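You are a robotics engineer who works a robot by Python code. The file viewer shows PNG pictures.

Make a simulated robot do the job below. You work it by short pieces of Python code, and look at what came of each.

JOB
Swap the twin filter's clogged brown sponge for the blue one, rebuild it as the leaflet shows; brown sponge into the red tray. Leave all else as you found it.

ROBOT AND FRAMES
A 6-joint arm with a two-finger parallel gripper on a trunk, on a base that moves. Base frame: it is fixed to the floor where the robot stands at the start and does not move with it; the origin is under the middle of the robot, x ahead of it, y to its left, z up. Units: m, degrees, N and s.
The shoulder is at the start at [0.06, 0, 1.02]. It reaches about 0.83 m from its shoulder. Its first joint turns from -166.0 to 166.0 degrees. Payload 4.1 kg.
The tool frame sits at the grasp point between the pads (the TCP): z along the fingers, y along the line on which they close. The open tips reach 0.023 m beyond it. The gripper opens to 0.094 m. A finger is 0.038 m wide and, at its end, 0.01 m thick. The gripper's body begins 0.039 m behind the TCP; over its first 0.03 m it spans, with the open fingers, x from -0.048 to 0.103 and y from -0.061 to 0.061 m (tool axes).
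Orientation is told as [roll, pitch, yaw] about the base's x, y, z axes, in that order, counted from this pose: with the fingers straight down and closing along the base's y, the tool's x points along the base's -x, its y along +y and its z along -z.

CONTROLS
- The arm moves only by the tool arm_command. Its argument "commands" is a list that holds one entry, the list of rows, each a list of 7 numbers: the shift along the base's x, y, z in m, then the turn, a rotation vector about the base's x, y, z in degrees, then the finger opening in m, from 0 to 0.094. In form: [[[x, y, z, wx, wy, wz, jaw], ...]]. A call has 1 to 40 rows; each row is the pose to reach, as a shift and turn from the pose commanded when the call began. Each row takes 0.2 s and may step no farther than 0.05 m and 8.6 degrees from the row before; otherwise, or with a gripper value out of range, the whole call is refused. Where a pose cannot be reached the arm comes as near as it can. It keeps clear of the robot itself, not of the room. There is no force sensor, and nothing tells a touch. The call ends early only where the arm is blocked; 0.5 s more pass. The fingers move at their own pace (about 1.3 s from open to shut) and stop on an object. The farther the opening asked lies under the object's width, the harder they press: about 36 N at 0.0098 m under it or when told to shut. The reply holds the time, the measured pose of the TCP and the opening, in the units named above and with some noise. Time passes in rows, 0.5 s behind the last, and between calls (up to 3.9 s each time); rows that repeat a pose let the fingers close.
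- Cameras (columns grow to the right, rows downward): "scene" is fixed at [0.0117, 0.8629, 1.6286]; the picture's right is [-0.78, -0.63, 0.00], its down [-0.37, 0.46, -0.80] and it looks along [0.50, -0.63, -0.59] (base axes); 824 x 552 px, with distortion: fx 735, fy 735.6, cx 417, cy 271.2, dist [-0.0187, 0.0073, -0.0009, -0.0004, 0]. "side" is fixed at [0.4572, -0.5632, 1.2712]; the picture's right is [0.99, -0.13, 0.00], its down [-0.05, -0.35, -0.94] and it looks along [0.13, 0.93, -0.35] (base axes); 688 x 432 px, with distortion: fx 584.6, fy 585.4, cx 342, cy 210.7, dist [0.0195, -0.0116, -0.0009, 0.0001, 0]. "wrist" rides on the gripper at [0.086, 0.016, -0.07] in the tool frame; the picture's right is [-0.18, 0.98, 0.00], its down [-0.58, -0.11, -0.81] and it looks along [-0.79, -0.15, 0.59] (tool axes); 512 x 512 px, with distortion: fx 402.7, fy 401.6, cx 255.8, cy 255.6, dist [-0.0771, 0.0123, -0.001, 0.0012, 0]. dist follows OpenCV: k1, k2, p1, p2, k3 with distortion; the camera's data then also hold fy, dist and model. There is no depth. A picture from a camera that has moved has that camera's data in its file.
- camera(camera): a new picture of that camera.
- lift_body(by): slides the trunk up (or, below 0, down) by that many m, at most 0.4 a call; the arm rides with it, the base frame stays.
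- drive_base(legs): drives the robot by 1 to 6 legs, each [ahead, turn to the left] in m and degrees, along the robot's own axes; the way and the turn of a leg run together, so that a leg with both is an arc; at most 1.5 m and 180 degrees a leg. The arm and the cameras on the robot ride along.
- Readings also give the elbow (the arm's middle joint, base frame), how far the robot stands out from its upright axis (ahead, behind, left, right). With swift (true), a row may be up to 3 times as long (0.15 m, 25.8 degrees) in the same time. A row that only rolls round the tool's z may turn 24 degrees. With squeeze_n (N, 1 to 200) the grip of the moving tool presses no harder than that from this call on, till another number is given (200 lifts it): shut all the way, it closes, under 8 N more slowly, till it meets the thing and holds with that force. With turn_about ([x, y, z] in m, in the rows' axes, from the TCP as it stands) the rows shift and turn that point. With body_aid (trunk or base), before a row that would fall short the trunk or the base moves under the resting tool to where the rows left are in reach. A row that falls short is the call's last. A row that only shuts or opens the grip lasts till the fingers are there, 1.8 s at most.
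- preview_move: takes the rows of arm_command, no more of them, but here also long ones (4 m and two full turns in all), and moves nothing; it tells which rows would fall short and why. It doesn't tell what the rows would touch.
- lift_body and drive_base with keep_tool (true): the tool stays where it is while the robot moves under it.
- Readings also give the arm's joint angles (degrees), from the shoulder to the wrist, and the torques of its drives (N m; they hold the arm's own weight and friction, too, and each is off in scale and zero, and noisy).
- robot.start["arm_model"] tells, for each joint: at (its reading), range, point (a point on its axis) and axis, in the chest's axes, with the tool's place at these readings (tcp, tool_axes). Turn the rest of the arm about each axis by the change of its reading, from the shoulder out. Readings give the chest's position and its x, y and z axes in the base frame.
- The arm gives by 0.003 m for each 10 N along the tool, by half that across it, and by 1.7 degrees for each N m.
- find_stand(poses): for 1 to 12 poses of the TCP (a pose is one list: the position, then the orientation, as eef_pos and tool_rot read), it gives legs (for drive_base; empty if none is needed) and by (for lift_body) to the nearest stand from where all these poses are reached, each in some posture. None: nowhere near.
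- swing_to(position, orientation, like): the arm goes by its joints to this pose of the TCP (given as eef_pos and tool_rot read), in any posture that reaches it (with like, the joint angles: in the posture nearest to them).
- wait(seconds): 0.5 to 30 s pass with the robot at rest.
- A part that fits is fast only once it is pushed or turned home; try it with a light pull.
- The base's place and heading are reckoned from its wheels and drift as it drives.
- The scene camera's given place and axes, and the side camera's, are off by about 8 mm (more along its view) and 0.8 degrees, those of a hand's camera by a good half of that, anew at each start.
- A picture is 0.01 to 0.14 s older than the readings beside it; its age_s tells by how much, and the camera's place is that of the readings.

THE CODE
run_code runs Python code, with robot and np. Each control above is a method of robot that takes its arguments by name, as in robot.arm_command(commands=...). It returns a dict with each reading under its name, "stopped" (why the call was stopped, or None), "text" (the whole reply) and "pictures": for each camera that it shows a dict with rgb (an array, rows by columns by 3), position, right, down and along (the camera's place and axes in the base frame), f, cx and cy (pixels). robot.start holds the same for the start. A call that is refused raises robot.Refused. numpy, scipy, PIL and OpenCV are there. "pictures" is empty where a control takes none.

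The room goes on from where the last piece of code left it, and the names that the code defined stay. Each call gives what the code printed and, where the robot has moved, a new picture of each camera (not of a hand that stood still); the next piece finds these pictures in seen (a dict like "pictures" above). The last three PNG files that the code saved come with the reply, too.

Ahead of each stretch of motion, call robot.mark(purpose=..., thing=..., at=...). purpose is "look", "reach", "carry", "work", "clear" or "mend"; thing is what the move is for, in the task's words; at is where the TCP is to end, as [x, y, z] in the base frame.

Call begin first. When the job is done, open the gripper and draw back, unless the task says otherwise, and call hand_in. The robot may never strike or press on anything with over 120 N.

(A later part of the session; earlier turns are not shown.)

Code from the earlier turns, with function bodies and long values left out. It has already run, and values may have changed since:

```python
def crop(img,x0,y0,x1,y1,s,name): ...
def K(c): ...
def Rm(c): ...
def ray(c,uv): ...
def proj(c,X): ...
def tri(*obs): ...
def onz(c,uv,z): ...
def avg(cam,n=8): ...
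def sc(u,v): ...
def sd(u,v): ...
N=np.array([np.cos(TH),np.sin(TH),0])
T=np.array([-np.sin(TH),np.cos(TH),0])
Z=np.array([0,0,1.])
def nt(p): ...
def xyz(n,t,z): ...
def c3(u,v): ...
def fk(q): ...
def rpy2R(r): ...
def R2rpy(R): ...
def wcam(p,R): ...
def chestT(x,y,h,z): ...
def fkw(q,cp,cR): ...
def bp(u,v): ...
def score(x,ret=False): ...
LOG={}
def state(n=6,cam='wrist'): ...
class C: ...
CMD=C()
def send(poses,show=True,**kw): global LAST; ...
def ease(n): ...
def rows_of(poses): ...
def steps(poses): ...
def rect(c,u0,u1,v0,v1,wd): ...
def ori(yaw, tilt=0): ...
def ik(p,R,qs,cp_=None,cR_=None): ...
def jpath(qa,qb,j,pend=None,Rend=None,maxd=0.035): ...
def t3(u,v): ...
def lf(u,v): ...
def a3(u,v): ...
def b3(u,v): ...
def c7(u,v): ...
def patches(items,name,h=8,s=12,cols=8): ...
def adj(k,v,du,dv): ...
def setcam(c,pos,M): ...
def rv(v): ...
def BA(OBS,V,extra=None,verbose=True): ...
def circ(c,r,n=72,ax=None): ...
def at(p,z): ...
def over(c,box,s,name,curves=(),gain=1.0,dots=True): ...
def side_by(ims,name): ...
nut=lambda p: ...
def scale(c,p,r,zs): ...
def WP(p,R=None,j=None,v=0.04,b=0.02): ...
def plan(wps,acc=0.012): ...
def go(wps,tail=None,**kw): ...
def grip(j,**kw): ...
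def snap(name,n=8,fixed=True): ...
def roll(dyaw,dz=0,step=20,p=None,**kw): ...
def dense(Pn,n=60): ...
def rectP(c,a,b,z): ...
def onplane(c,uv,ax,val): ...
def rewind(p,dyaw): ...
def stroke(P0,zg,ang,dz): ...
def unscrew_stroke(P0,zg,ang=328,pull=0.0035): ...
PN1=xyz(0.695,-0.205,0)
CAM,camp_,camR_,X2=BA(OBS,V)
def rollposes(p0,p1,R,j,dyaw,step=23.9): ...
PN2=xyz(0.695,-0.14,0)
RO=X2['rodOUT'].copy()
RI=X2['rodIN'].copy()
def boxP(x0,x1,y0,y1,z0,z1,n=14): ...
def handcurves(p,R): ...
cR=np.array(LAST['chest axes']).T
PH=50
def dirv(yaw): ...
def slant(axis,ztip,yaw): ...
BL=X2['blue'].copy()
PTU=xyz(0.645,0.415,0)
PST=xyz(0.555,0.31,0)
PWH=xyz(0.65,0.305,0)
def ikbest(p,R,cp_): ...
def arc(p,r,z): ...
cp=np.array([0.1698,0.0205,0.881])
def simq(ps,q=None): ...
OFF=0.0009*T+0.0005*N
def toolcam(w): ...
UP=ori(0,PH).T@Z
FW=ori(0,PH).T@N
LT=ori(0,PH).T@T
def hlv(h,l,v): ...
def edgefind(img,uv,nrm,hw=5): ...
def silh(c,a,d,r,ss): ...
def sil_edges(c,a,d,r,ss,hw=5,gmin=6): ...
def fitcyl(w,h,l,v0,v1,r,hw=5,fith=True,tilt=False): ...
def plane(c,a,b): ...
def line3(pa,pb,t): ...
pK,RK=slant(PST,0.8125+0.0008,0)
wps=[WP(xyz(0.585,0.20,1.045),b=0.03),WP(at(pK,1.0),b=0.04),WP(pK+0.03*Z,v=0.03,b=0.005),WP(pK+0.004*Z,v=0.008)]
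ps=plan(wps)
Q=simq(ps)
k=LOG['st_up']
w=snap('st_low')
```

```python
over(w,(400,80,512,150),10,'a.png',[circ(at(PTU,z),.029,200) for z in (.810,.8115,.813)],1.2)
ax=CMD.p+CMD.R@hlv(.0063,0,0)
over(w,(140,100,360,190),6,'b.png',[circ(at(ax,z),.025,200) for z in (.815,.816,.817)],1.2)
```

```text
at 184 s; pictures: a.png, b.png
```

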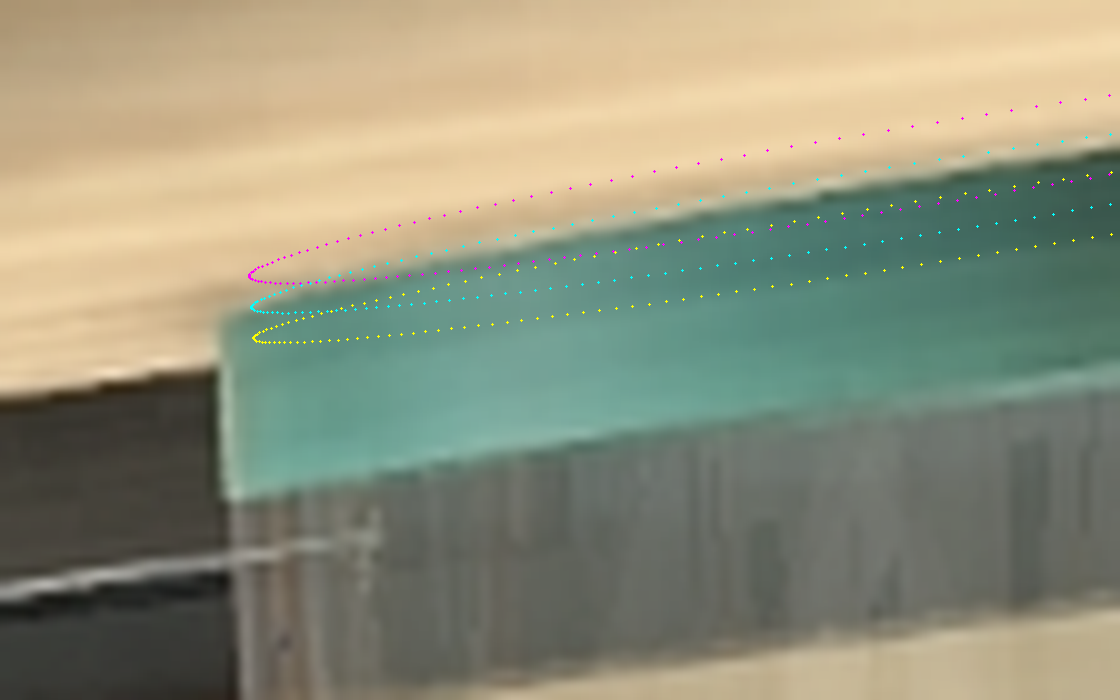

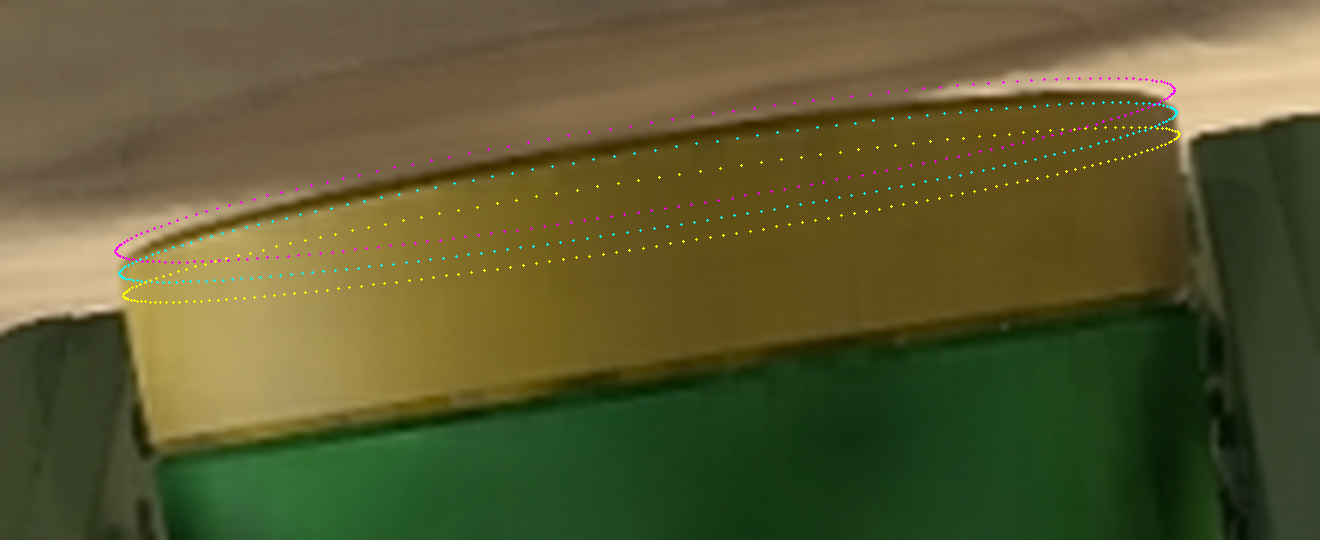

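```python
pK=CMD.p-0.0038*Z
go([WP(pK,v=0.003)],tail=0.066)
w=snap('st_down',fixed=False)
print('grid',fitcyl(w,.0063,0,-.029,-.023,.025),'green',fitcyl(w,.0063,0,-.019,.004,.025),'top',fitcyl(w,.0063,0,.011,.016,.025))
pB_,RB_=slant(RI+OFF,0.862,0)
robot.mark(purpose='reach',thing='brown sponge',at=list(pB_))
wps=[WP(pK-0.03*N+0.03*Z,v=0.015,b=0.01),WP(xyz(0.53,0.27,0.93),b=0.03),WP(xyz(0.535,0.16,0.925),b=0.02),WP(pB_-0.045*N+0.018*Z,None,0.064,b=0.01),WP(pB_-0.02*N+0.003*Z,v=0.015,b=0.005),WP(pB_,None,0.061,v=0.01)]
ps=plan(wps);Q=simq(ps)
for (p,R,j),q in zip(ps,Q[1:]): print(nt(p),'cam',nt(p+R@[.111,.016,-.081]),q.round())
side_by([over(LOG[k],(120,0,400,330),2,None,[],1.5) for k in ('st_low','st_down')],'a.png')
```

```text
t 184.9 ntz [0.5497 0.3108 0.8426] err mm [0.1 0.8 0.4] rot [-0.1, -50.0, 13.8] open 0.0662 q [-61.1, 15.5, 0.0, 120.2, -74.6, 44.1, 118.4] tq [0.39, -12.95, 0.18, -6.88, -0.51, 0.44, -0.05]
grid [ 6.38 -0.12 -0.    0.   32.    0.04] green [ 6.21 -0.13 -0.   -0.   32.    0.02] top [ 6.15 -0.15 -0.   -0.   32.    0.01]
rows 14 min [-65. -15.   0. 120. -80.  26.  95.] max [-34.  16.   0. 140. -64.  48. 118.] step [5.8 6.3 0.  5.8 3.4 5.2 5.7]
[0.5418 0.31   0.85  ] cam [0.4084 0.326  0.8171] [-62.  14.   0. 121. -73.  45. 117.]
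[0.5314 0.31   0.8604] cam [0.398  0.326  0.8274] [-63.  12.   0. 121. -71.  46. 116.]
[0.5221 0.3089 0.8714] cam [0.3887 0.3249 0.8385] [-65.  10.   0. 122. -69.  48. 114.]
[0.5224 0.2991 0.888 ] cam [0.389  0.3151 0.855 ] [-64.   7.   0. 122. -68.  48. 111.]
[0.5269 0.2811 0.9128] cam [0.3935 0.2971 0.8798] [-62.   2.   0. 123. -65.  48. 105.]
[0.531  0.2471 0.9286] cam [0.3976 0.2631 0.8956] [-58.  -4.   0. 127. -64.  47. 101.]
[0.5328 0.2082 0.9272] cam [0.3994 0.2242 0.8942] [-54. -10.   0. 133. -65.  43.  99.]
[0.535  0.1702 0.9251] cam [0.4016 0.1862 0.8922] [-48. -15.   0. 138. -65.  39.  95.]
[0.5502 0.1491 0.9152] cam [0.4168 0.1651 0.8822] [-43. -15.   0. 140. -68.  34.  95.]
[0.564  0.1424 0.9065] cam [0.4306 0.1584 0.8736] [-39. -13.   0. 140. -72.  31.  97.]
[0.5765 0.1419 0.899 ] cam [0.4431 0.1579 0.866 ] [-38. -10.   0. 139. -75.  29. 100.]
[0.5876 0.1419 0.8935] cam [0.4542 0.1579 0.8605] [-36.  -8.   0. 138. -78.  28. 102.]
[0.5972 0.1419 0.8919] cam [0.4638 0.1579 0.8589] [-35.  -6.   0. 136. -79.  27. 102.]
[0.6053 0.1419 0.8907] cam [0.4719 0.1579 0.8577] [-34.  -5.   0. 135. -80.  26. 102.]
at 185 s; pictures: scene, wrist, side, a.png
```

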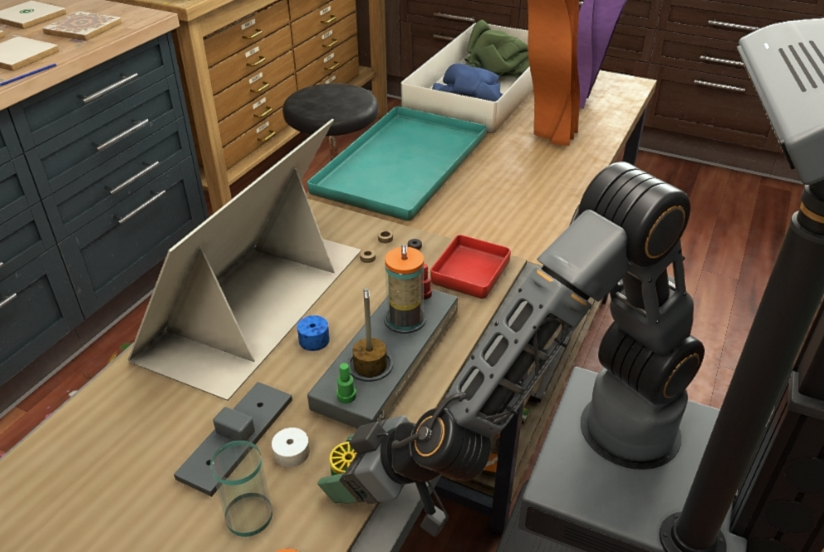

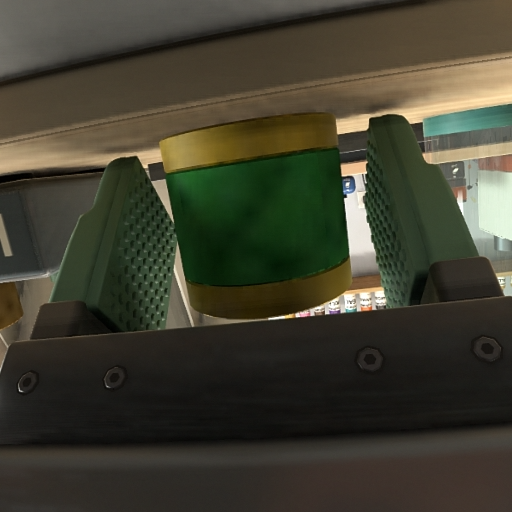

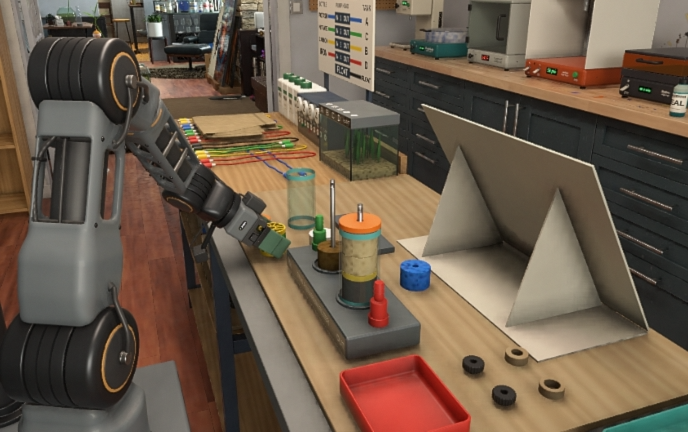

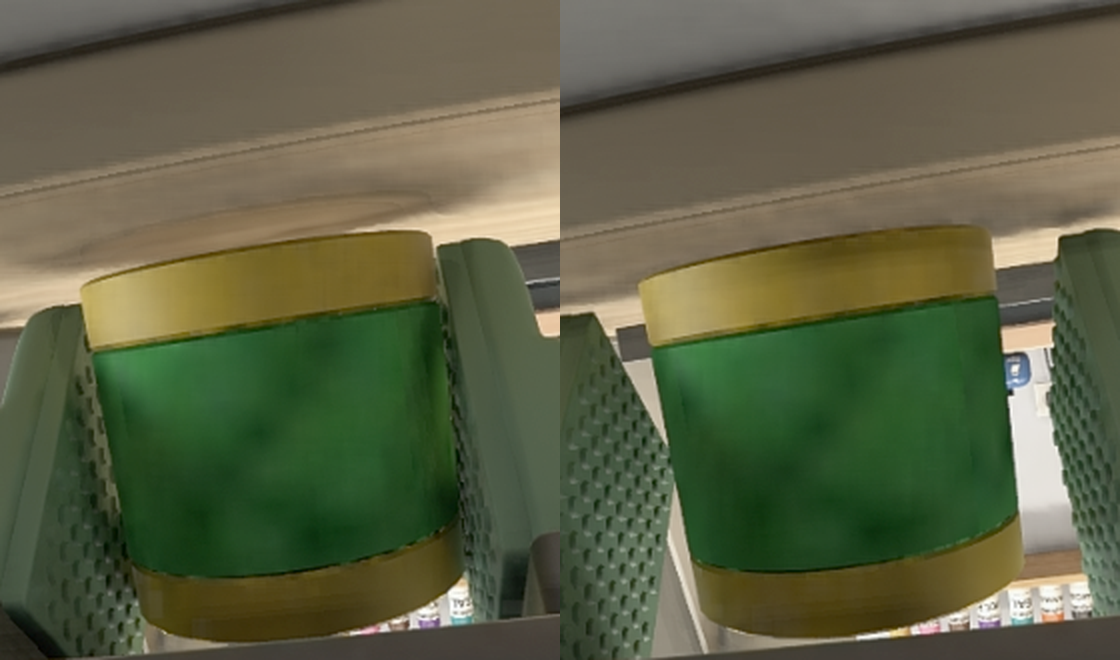

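```python
send(ps);w=snap('bn_pre')
f_=fitcyl(w,.0063,0,-.034,-.012,.025);print('brown',f_,'rod',fitcyl(w,f_[0]/1000,0,.003,.018,.004,fith=False))
ax=CMD.p+CMD.R@hlv(f_[0]/1000,f_[1]/1000,0)
side_by([over(w,(120,0,400,330),3,None,[circ(at(ax,z),.025,100) for z in (.848,.883)],1.5),over(w['D'],(260,160,380,300),6,None,[],1.2)],'a.png')
if abs(f_[1])<2 and abs(f_[0]-6)<2.5:
    grip(0.0,squeeze_n=20);w=snap('bn_grip',fixed=False)
```

```text
t 188.2 ntz [0.604  0.1417 0.8917] err mm [-1.3 -0.2  1. ] rot [-0.1, -50.0, 13.8] open 0.0619 q [-34.2, -4.9, 0.0, 135.2, -79.1, 26.2, 101.7] tq [-0.17, -8.24, -0.12, -7.37, -0.43, 0.26, 0.02]
brown [ 5.88 -0.58 -0.   -0.   32.    0.02] rod [ 5.88 -0.28 -0.   -0.   32.    0.5 ]
t 189.4 ntz [0.604  0.1419 0.8917] err mm [-1.3 -0.   1. ] rot [-0.1, -50.0, 13.8] open 0.0488 q [-34.3, -4.9, 0.0, 135.2, -79.3, 26.2, 101.8] tq [0.12, -7.57, -0.12, -7.67, -0.37, 0.15, -0.01]
at 189 s; pictures: scene, wrist, side, a.png
```

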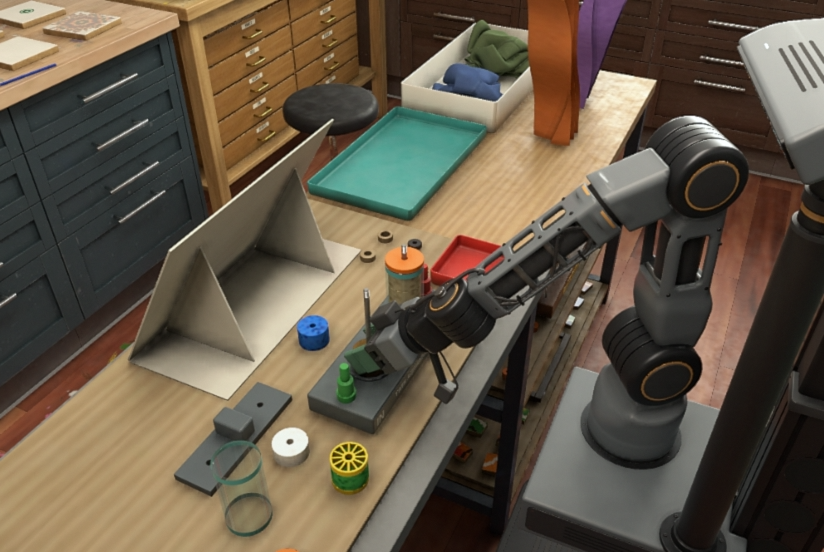

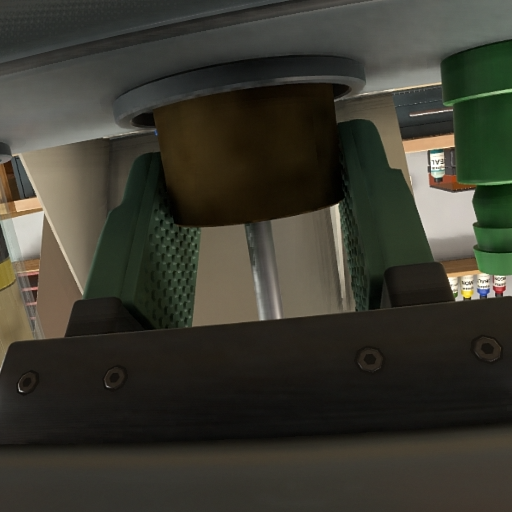

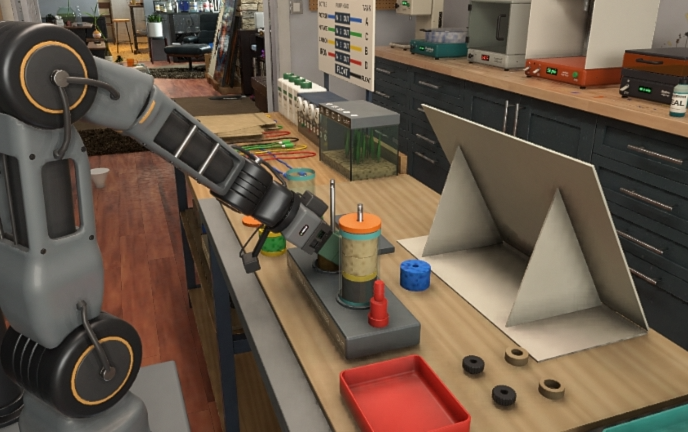

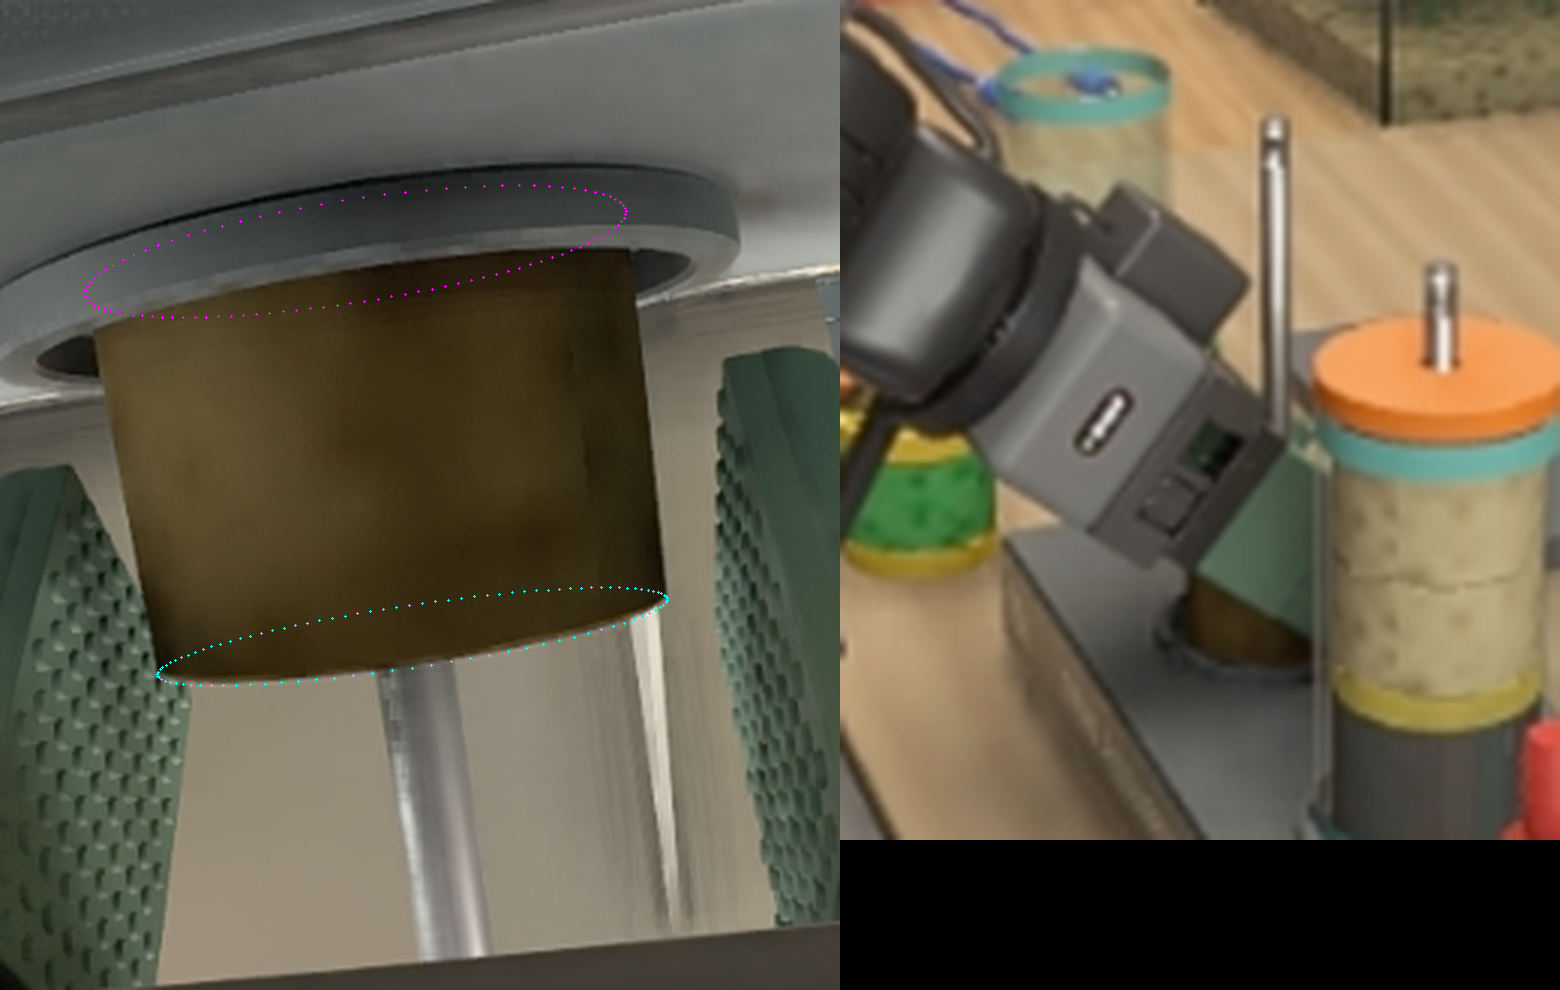

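```python
robot.mark(purpose='carry',thing='brown sponge',at=list(slant(xyz(.572,-.177,0),.829,0)[0]))
go([WP(pB_+(1.006-0.848)*Z,v=0.014)])
w=snap('bn_up')
print('rod',fitcyl(w,.0062,0,-.068,-.064,.004,fith=False),'brown',fitcyl(w,.006,0,-.041,-.034,.025))
def rect_nt(n0,n1,t0,t1,z,yaw=0):
    c=xyz((n0+n1)/2,(t0+t1)/2,z);a=dirv(yaw)*(n1-n0)/2;b=dirv(yaw+90)*(t1-t0)/2
    return dense(np.array([c+a+b,c+a-b,c-a-b,c-a+b,c+a+b]),30)
cv=[rect_nt(.516,.622,-.242,-.11,.841,-2),rect_nt(.52,.618,-.238,-.114,.815,-2)]
side_by([over(LOG['st_low']['S'],(420,225,520,305),7,None,cv,1.2),over(LOG['st_low']['D'],(330,340,480,432),5,None,cv,1.2)],'b.png')
side_by([over(w,(120,0,400,330),3,None,[],1.5),over(w['D'],(280,110,380,240),7,None,[],1.2)],'a.png')
```

```text
t 192.2 ntz [0.6041 0.1401 1.0509] err mm [-1.2 -1.8  2.2] rot [-0.1, -50.0, 13.8] open 0.0488 q [-34.2, -15.5, 0.0, 116.3, -40.1, 42.2, 55.7] tq [0.32, -5.96, -0.05, -9.05, -0.56, -0.55, 0.04]
rod [ 6.2   0.26  0.    0.   11.    0.27] brown [ 6.07 -0.07  0.    0.   32.    0.01]
at 192 s; pictures: scene, wrist, side, b.png, a.png
```

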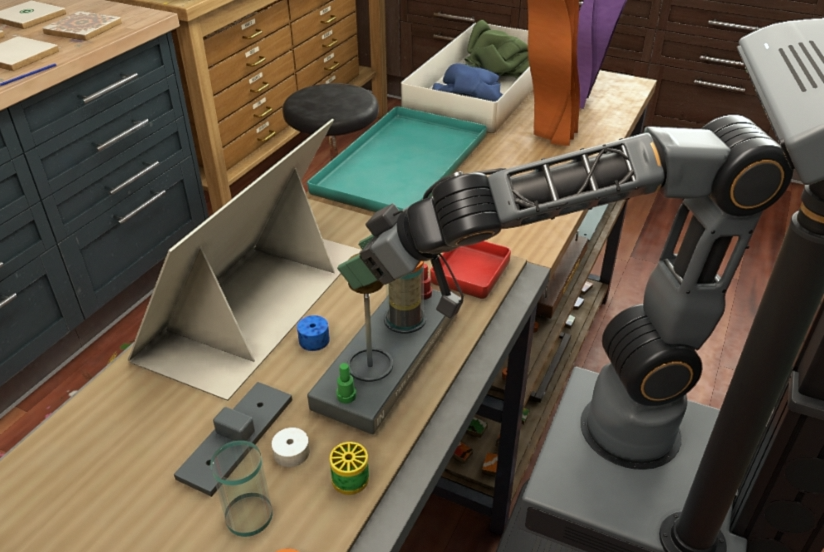

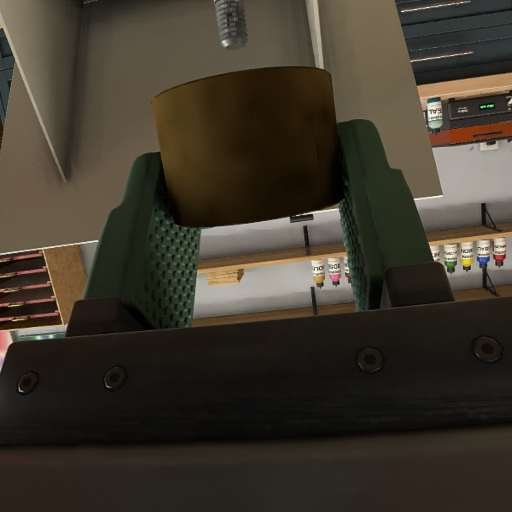

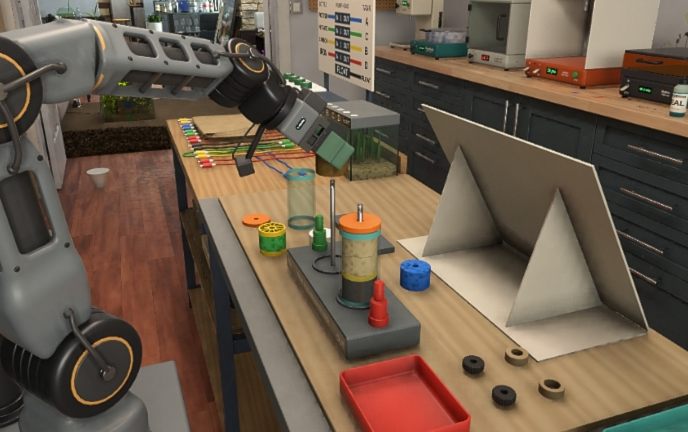

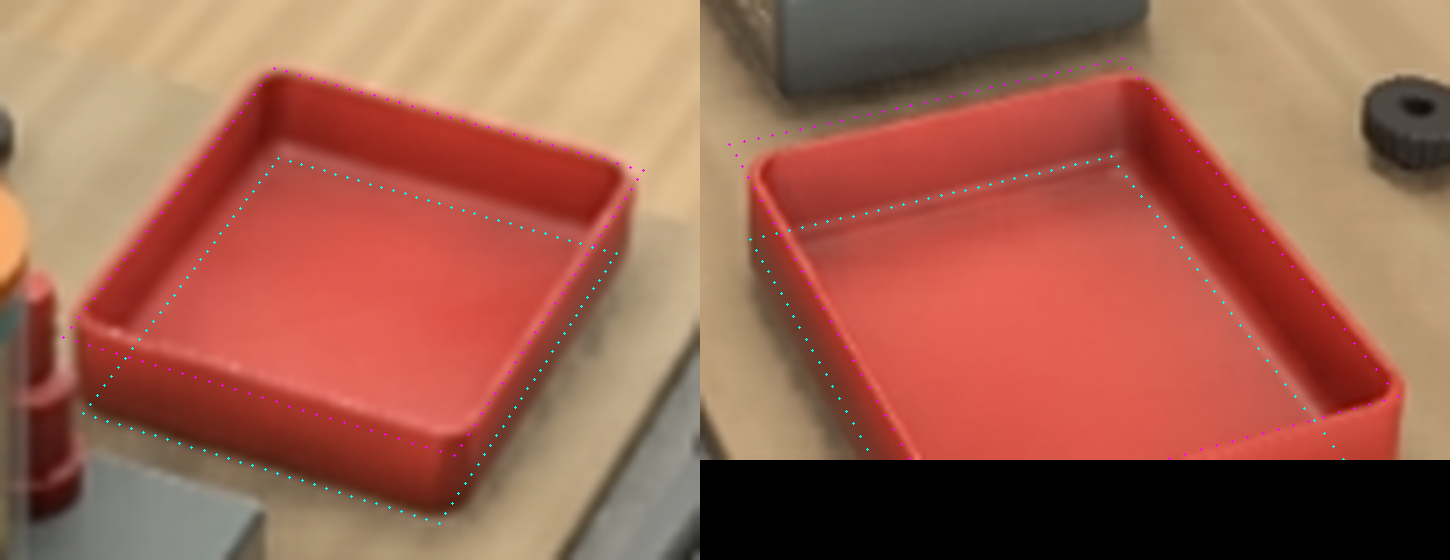

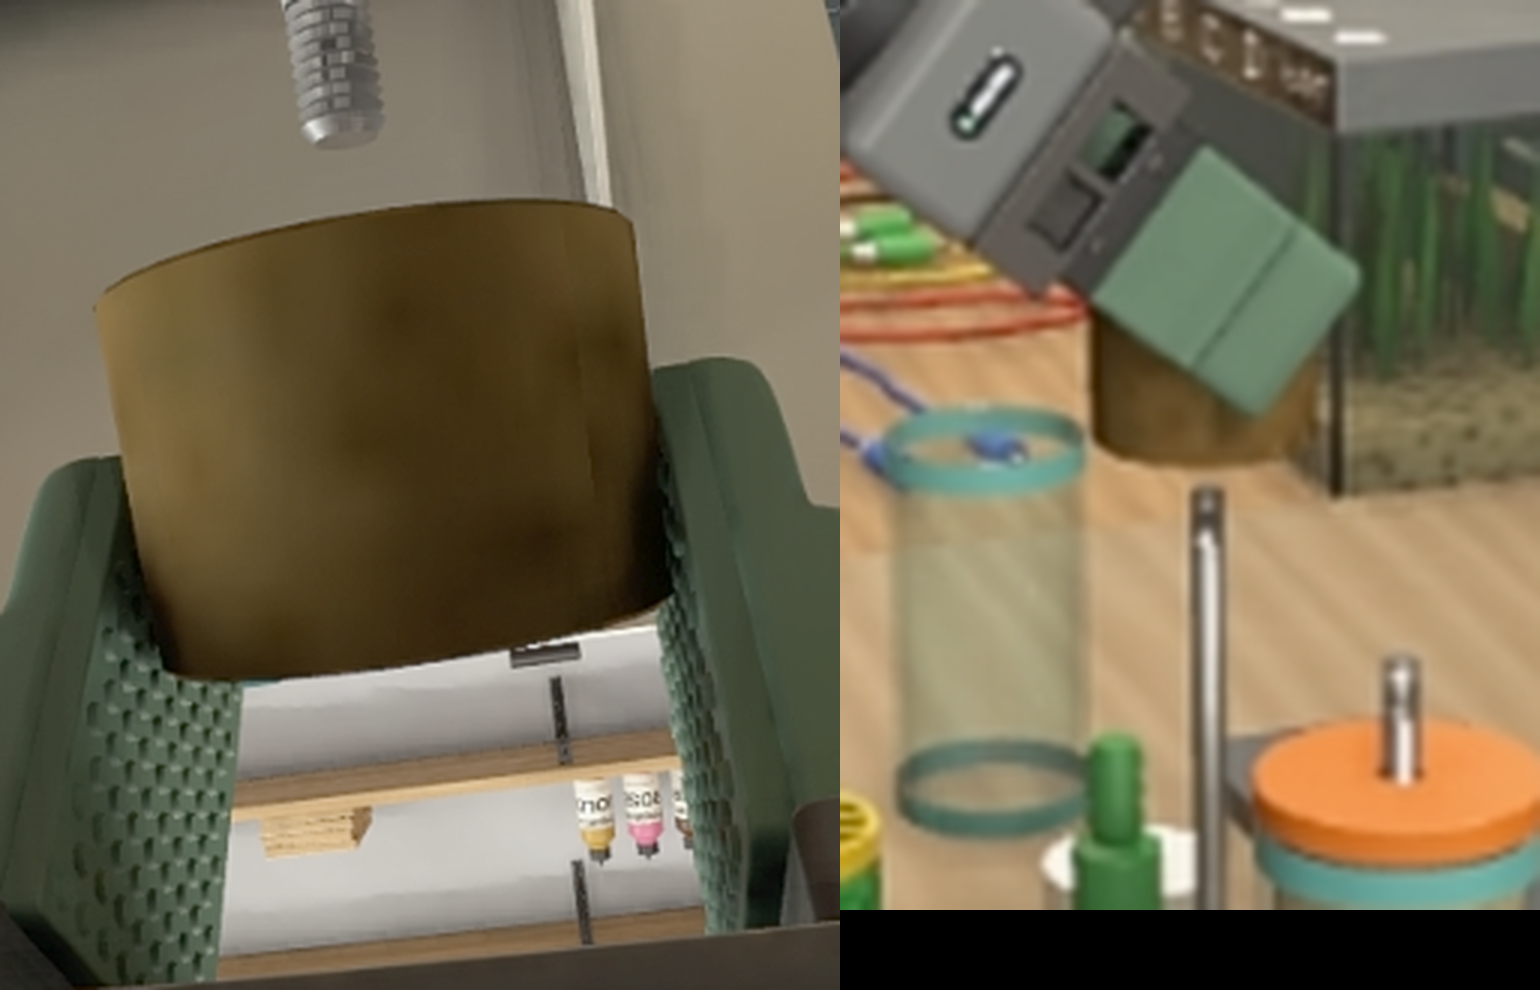

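```python
def fitlevel(w,h,l,v,r=.025,hw=6):
    c=toolcam(w);img=c['rgb'].astype(float);out=[]
    for a in np.radians(np.linspace(-50,50,15)):
        hh,ll=h-r*np.cos(a),l+r*np.sin(a);u=proj(c,[hlv(hh,ll,v),hlv(hh,ll,v+.001)]);d=u[1]-u[0];s=np.linalg.norm(d)
        e,g=edgefind(img,u[0],d/s,hw);out.append(v+.001*((e-u[0])@d)/s**2)
    return round(float(np.median(out)),4),round(float(np.std(out)),4)
vb=fitlevel(w,.0061,0,-.0422);print('brown bottom',vb,'top',fitlevel(w,.0061,0,-.008))
TR=xyz(0.574,-0.179,0);pT=at(TR,0.8158-vb[0])-0.006*N
wps=[WP(xyz(0.585,0.10,1.065),b=0.03),WP(xyz(0.575,-0.07,1.06),b=0.05),WP(at(pT,1.0),b=0.04),WP(pT+0.03*Z,v=0.03,b=0.005),WP(pT+0.001*Z,v=0.006)]
ps=plan(wps);Q=simq(ps);t=robot.preview_move(commands=[rows_of(ps)])['text'];print(t)
for (p,R,j),q in zip(ps,Q[1:]): print(nt(p),q.round())
```

```text
brown bottom (-0.0418, 0.0) top (-0.0079, 0.0002)
rows 20 min [ -34.  -30.    0.  116.  -40.   28. -118.] max [ 38.  -6.   0. 144.  91.  42.  56.] step [10.1  4.1  0.   3.3 13.4  3.  17.5]
would fall short: row 5, 6, 7, 8, 9, 10, 11, 12, 13, 14, 15, 16, 17, 18, 19, 20 (row 5: the arm would meet the robot's body; short by 0.031 m and 0.0 degrees; another posture of the arm reaches the last pose; with body_aid the robot looks for a place from which the rows are in reach)
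[0.6008 0.1327 1.0523] [-33. -17.   0. 117. -39.  42.  54.]
[0.592  0.114  1.0593] [-31. -20.   0. 119. -36.  42.  49.]
[0.5842 0.083  1.0643] [-25. -25.   0. 121. -30.  41.  41.]
[0.5818 0.045  1.0634] [-17. -28.   0. 123. -22.  38.  29.]
[0.5795 0.0071 1.0623] [ -7. -30.   0. 125. -10.  35.  13.]
[ 0.5773 -0.0309  1.0609] [  3. -30.   0. 126.   4.  35.  -5.]
[ 0.575  -0.0683  1.0544] [ 13. -30.   0. 126.  17.  35. -22.]
[ 0.5728 -0.1038  1.0411] [ 22. -28.   0. 127.  29.  36. -38.]
[ 0.5707 -0.1372  1.023 ] [ 29. -25.   0. 129.  39.  37. -52.]
[ 0.5689 -0.1657  1.0014] [ 35. -22.   0. 130.  47.  38. -64.]
[ 0.5681 -0.1776  0.9754] [ 38. -19.   0. 132.  53.  36. -73.]
[ 0.568  -0.179   0.9469] [ 38. -17.   0. 136.  60.  33. -82.]
[ 0.568  -0.179   0.9185] [ 38. -14.   0. 139.  68.  30. -92.]
[ 0.568  -0.179   0.8973] [  38.  -12.    0.  141.   75.   29. -100.]
[ 0.568  -0.179   0.8869] [  38.  -10.    0.  141.   79.   29. -105.]
[ 0.568  -0.179   0.8812] [  38.  -10.    0.  142.   82.   28. -107.]
[ 0.568  -0.179   0.8755] [  38.   -9.    0.  142.   84.   28. -110.]
[ 0.568  -0.179   0.8698] [  38.   -8.    0.  143.   86.   28. -112.]
[ 0.568  -0.179   0.8641] [  38.   -7.    0.  143.   89.   28. -115.]
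[ 0.568  -0.179   0.8586] [  38.   -6.    0.  144.   91.   28. -118.]
at 192 s; pictures: scene, wrist, side
```

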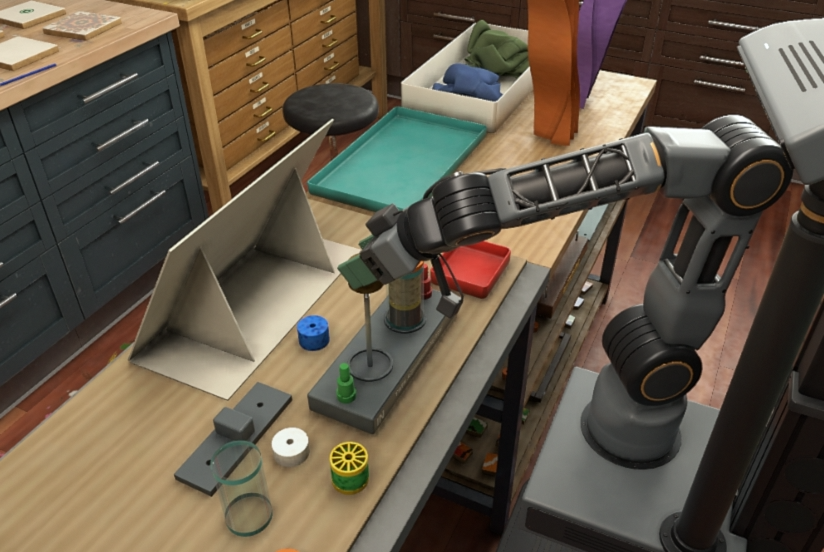

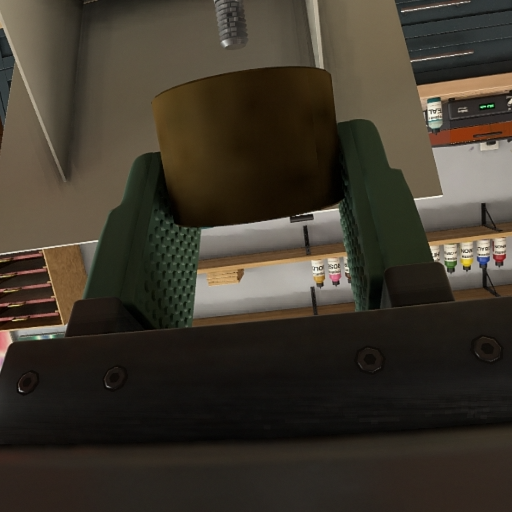

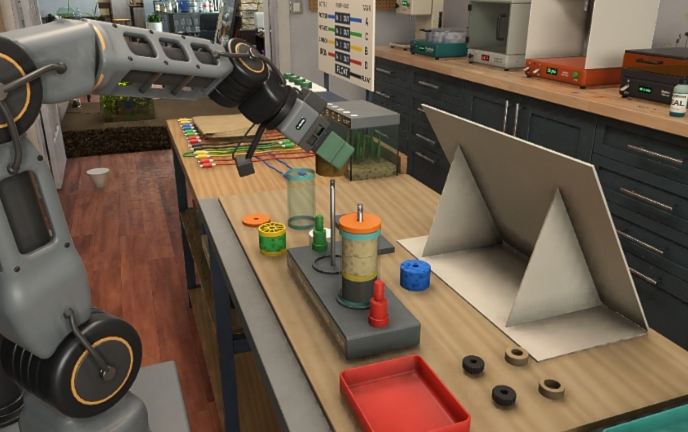

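```python
wps=[WP(xyz(0.635,0.085,1.068),b=0.03),WP(xyz(0.65,-0.08,1.062),b=0.05),WP(at(pT,0.99)+0.02*N,b=0.04),WP(pT+0.04*Z,v=0.03,b=0.008),WP(pT+0.001*Z,v=0.007)]
ps=plan(wps);Q=simq(ps);t=robot.preview_move(commands=[rows_of(ps)])['text'];print(t)
if 'every' in t:
    send(ps);w=snap('bn_tray')
    side_by([over(w,(100,0,420,330),2,None,[],1.5),over(w['D'],(300,300,490,432),5,None,[],1.2)],'a.png')
```

```text
rows 20 min [ -34.  -18.    0.  114.  -40.   28. -118.] max [ 38.  -6.   0. 144.  91.  42.  56.] step [ 8.1  1.7  0.   4.1 11.6  2.7 15.1]
every row is in reach
t 196.5 ntz [ 0.5666 -0.1788  0.8597] err mm [-1.4  0.2  1.1] rot [-0.1, -50.0, 13.8] open 0.0488 q [38.1, -6.7, 0.0, 143.8, 90.6, 28.1, -117.3] tq [0.35, -7.4, -0.13, -7.29, 0.38, 0.39, 0.02]
at 197 s; pictures: scene, wrist, side, a.png
```

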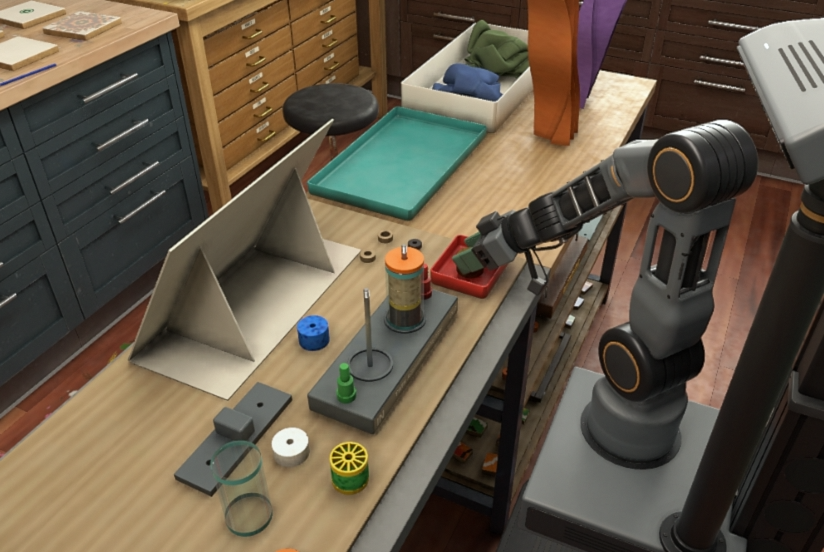

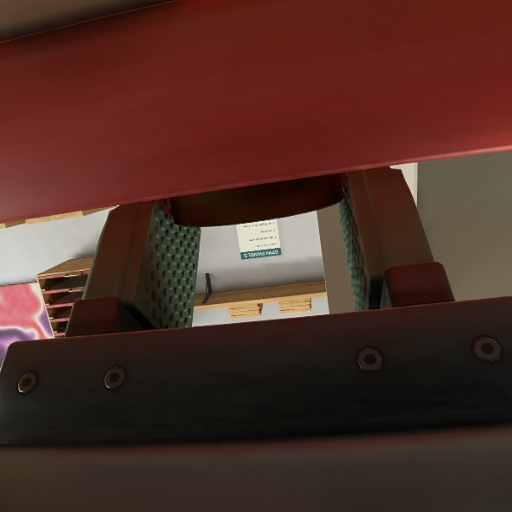

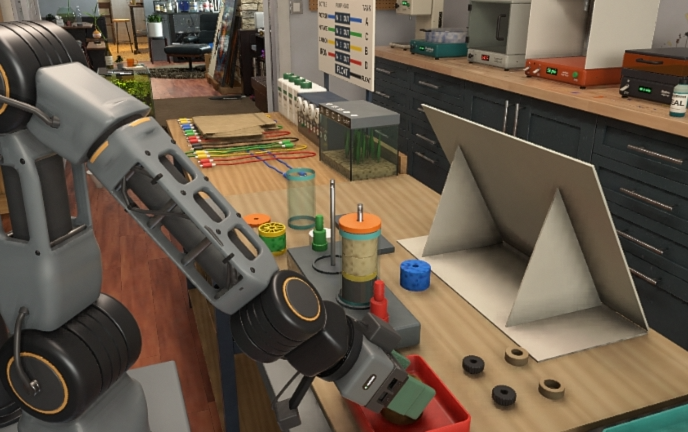

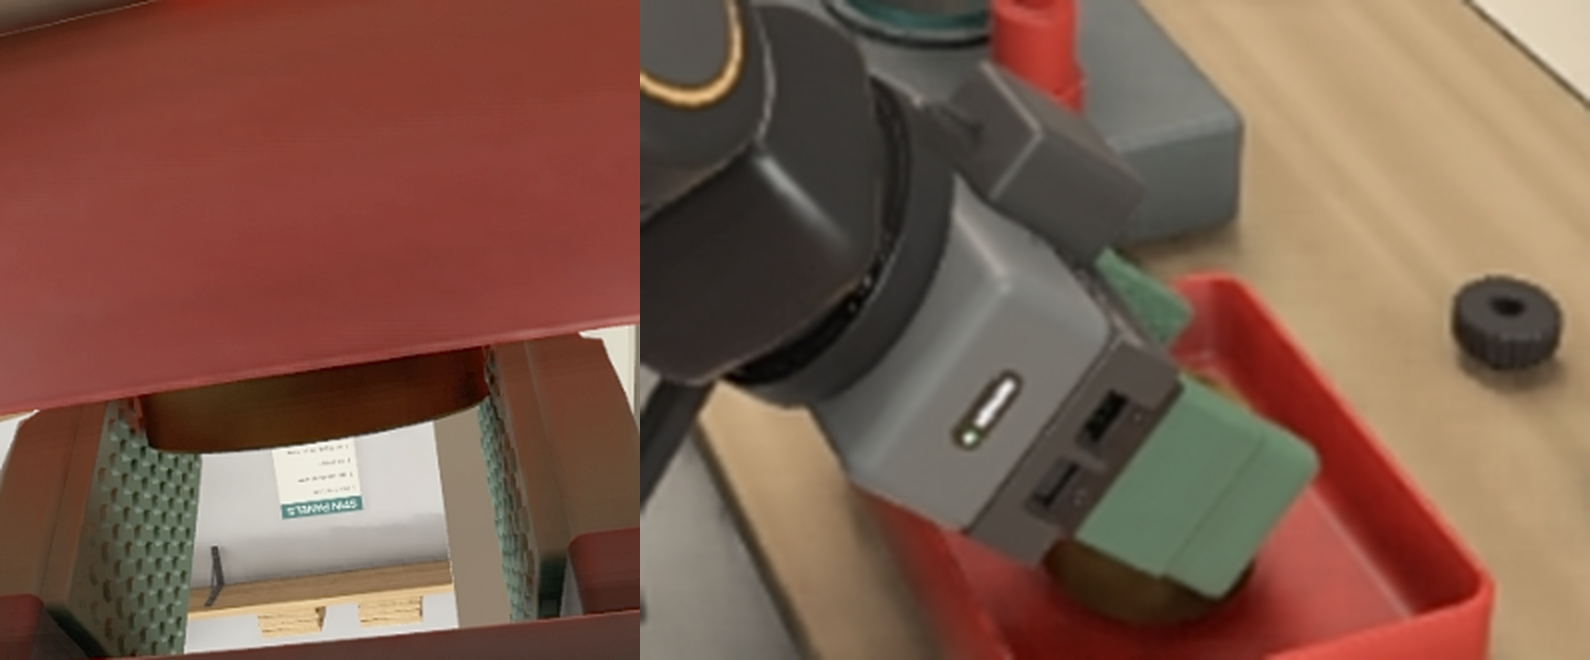

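```python
go([WP(pT-0.0012*Z,v=0.003)],tail=0.064)
w=snap('bn_rel',fixed=False);print(fitlevel(w,.0061,0,-.008))
def handpts(j):
    Pn=[boxP(*b,n=6) for b in [(-.0255,.0255,-.049,.049,-.088,-.039),(-.048,-.027,-.02,.02,-.083,-.047),(-.019,.019,j/2,j/2+.014,-.038,.023),(-.019,.019,-j/2-.014,-j/2,-.038,.023)]]
    cam=np.array([[x,y,z] for x,z in [(.092,-.067),(.111,-.081),(.098,-.098),(.08,-.083),(.06,-.087),(.04,-.092)] for y in (.0,.032)])
    return np.concatenate(Pn+[cam])
def cyl(c,r,z0,z1): return lambda Pn: np.linalg.norm(np.maximum(np.c_[np.linalg.norm(Pn[:,:2]-c[:2],axis=1)-r,np.abs(Pn[:,2]-(z0+z1)/2)-(z1-z0)/2],0),axis=1)
def box(n0,n1,t0,t1,z0,z1): return lambda Pn: np.linalg.norm(np.maximum(np.abs(np.c_[Pn@N,Pn@T,Pn[:,2]]-[(n0+n1)/2,(t0+t1)/2,(z0+z1)/2])-[(n1-n0)/2,(t1-t0)/2,(z1-z0)/2],0),axis=1)
LB=np.array([xyz(.826+s*.15,t,1.076-s*.263) for s in np.linspace(0,1,30) for t in np.linspace(-.158,.263,43)]+[xyz(.795+s*.065+u*(1-s)*.17,t,.815+s*.2) for s in np.linspace(0,1,20) for u in np.linspace(0,1,6) for t in (-.073,.178)])
from scipy.spatial import cKDTree
LBt=cKDTree(LB)
OB={'table':box(.497,1,-1,1,.7,.812),'gray':box(.452,.497,-1,1,.7,.807),'base':box(.555,.667,-.07,.233,.8,.853),'OUT':cyl(RO,.03,.8,.973),'rodO':cyl(RO,.004,.8,.997),'rodI':cyl(RI,.004,.8,.997),'red':cyl(xyz(.605,-.045,0),.014,.8,.912),'green':cyl(X2['green'],.014,.8,.912),'tray':box(.518,.622,-.242,-.115,.8,.841),'brown':cyl(TR,.025,.8,.85),'nut1':cyl(PN1,.014,.8,.828),'nut2':cyl(PN2,.014,.8,.828),'blue':cyl(BL,.025,.8,.847),'leaflet':lambda Pn:LBt.query(Pn)[0],'tube':cyl(PTU,.03,.8,.93),'white':cyl(PWH,.025,.8,.835),'stack':cyl(PST,.025,.8,.861),'bridge':box(.70,.77,.22,.41,.8,.851)}
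def clear(ps,held=None,skip=(),show=.03):
    Q=simq(ps);res={};prev=(CMD.p,CMD.R,CMD.j)
    for i,((p,R,j),q) in enumerate(zip(ps,Q[1:])):
        pts=fkw(q,cp,cR)[2];H=p+handpts(j)@R.T
        if held is not None: H=np.r_[H,p+held@R.T]
        S_=np.r_[np.linspace(pts[3],pts[5],12),[pts[5]],np.linspace(p-.125*R[:,2],p-.15*R[:,2],3)];rad=np.r_[np.full(12,.047),.066,np.full(3,.042)]
        for k,f in OB.items():
            if k in skip: continue
            d=min(f(H).min(),(f(S_)-rad).min())
            if k not in res or d<res[k][0]: res[k]=(round(float(d),3),i)
    print({k:v for k,v in res.items() if v[0]<show})
YB=85;dB=dirv(YB)
pL,RL=slant(BL,0.8115+0.0135,YB)
wps=[WP(pT+0.06*Z,v=0.02,b=0.02),WP(xyz(0.62,-0.17,0.97),ori(25,PH),0.07,b=0.04),WP(xyz(0.715,-0.07,0.95),ori(70,PH),b=0.04),WP(pL-0.075*dB+0.04*Z,RL,b=0.02),WP(pL-0.04*dB+0.012*Z,v=0.015)]
ps=plan(wps);clear(ps);print(robot.preview_move(commands=[rows_of(ps)])['text'])
```

```text
t 197.4 ntz [ 0.5672 -0.178   0.8567] err mm [-0.8  1.   0.3] rot [-0.1, -50.0, 13.8] open 0.0641 q [37.9, -6.3, 0.0, 143.8, 91.5, 27.9, -118.1] tq [0.25, -7.22, -0.11, -7.13, 0.39, 0.42, -0.01]
(-0.0085, 0.0)
rows 20 min [   7.  -13.    0.   89.   52.   28. -118.] max [ 38.  31.   0. 144.  92.  77. -92.] step [3.8 4.3 0.  5.8 7.8 6.8 8.8]
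{'table': (0.021, 19), 'base': (0.017, 17), 'tray': (0.0, 0), 'brown': (0.007, 0), 'blue': (0.019, 19)}
every row is in reach
at 197 s; pictures: scene, wrist, side
```

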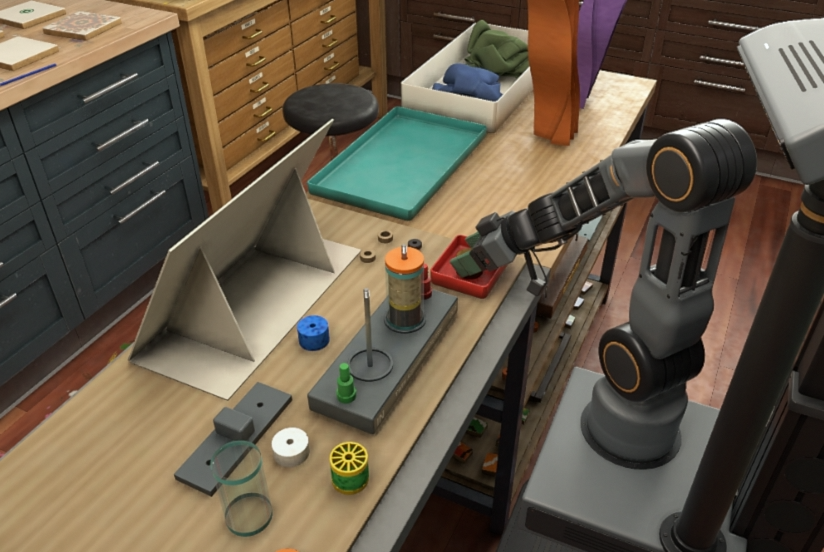

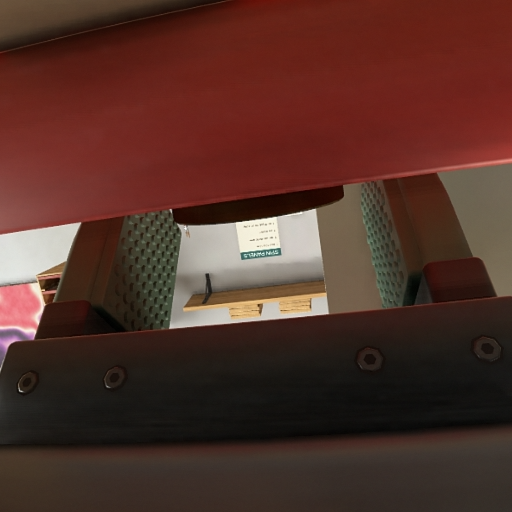

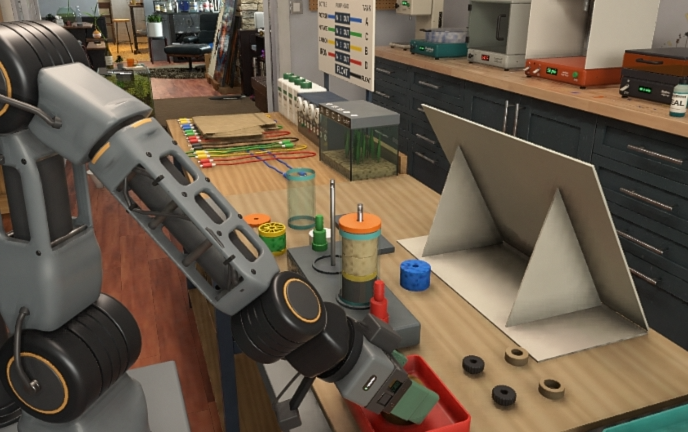

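```python
robot.mark(purpose='reach',thing='blue sponge',at=list(pL))
send(ps);w=snap('bl_pre')
loc=CMD.R.T@(at(BL,.83)-CMD.p);h0,l0,v0=loc@FW,loc@LT,loc@UP;print(h0,l0,v0)
f_=fitcyl(w,h0,l0,v0-.012,v0+.012,.025,hw=7);print(f_)
hb,lb=f_[:2]/1000;vtop=fitlevel(w,hb,lb,v0+.0155);vbot=fitlevel(w,hb,lb,v0-.0185);print(vtop,vbot)
ax=CMD.p+CMD.R@hlv(hb,lb,0);print(nt(ax),nt(BL),CMD.p[2]+vtop[0],CMD.p[2]+vbot[0])
side_by([over(w,(120,0,400,330),3,None,[circ(at(ax,CMD.p[2]+v[0]),.025,100) for v in (vtop,vbot)],1.5),over(w['D'],(360,200,540,380),4,None,[],1.2)],'a.png')
```

```text
t 201.9 ntz [0.7323 0.0484 0.8663] err mm [-1.9 -1.4  0.6] rot [0.5, -50.1, 98.6] open 0.0697 q [7.6, 31.0, 0.0, 91.5, 53.8, 71.7, -117.1] tq [-0.04, -16.28, 0.02, -7.62, 0.77, 0.57, 0.02]
0.0454 -3.167463052800187e-17 -0.035699999999999954
[47.89 -1.79  0.    0.   32.    0.03]
(-0.0204, 0.0007) (-0.0545, 0.0001)
[0.7401 0.0973 0.8657] [0.7381 0.095  0.8453] 0.8452999999999999 0.8111999999999999
at 202 s; pictures: scene, wrist, side, a.png
```

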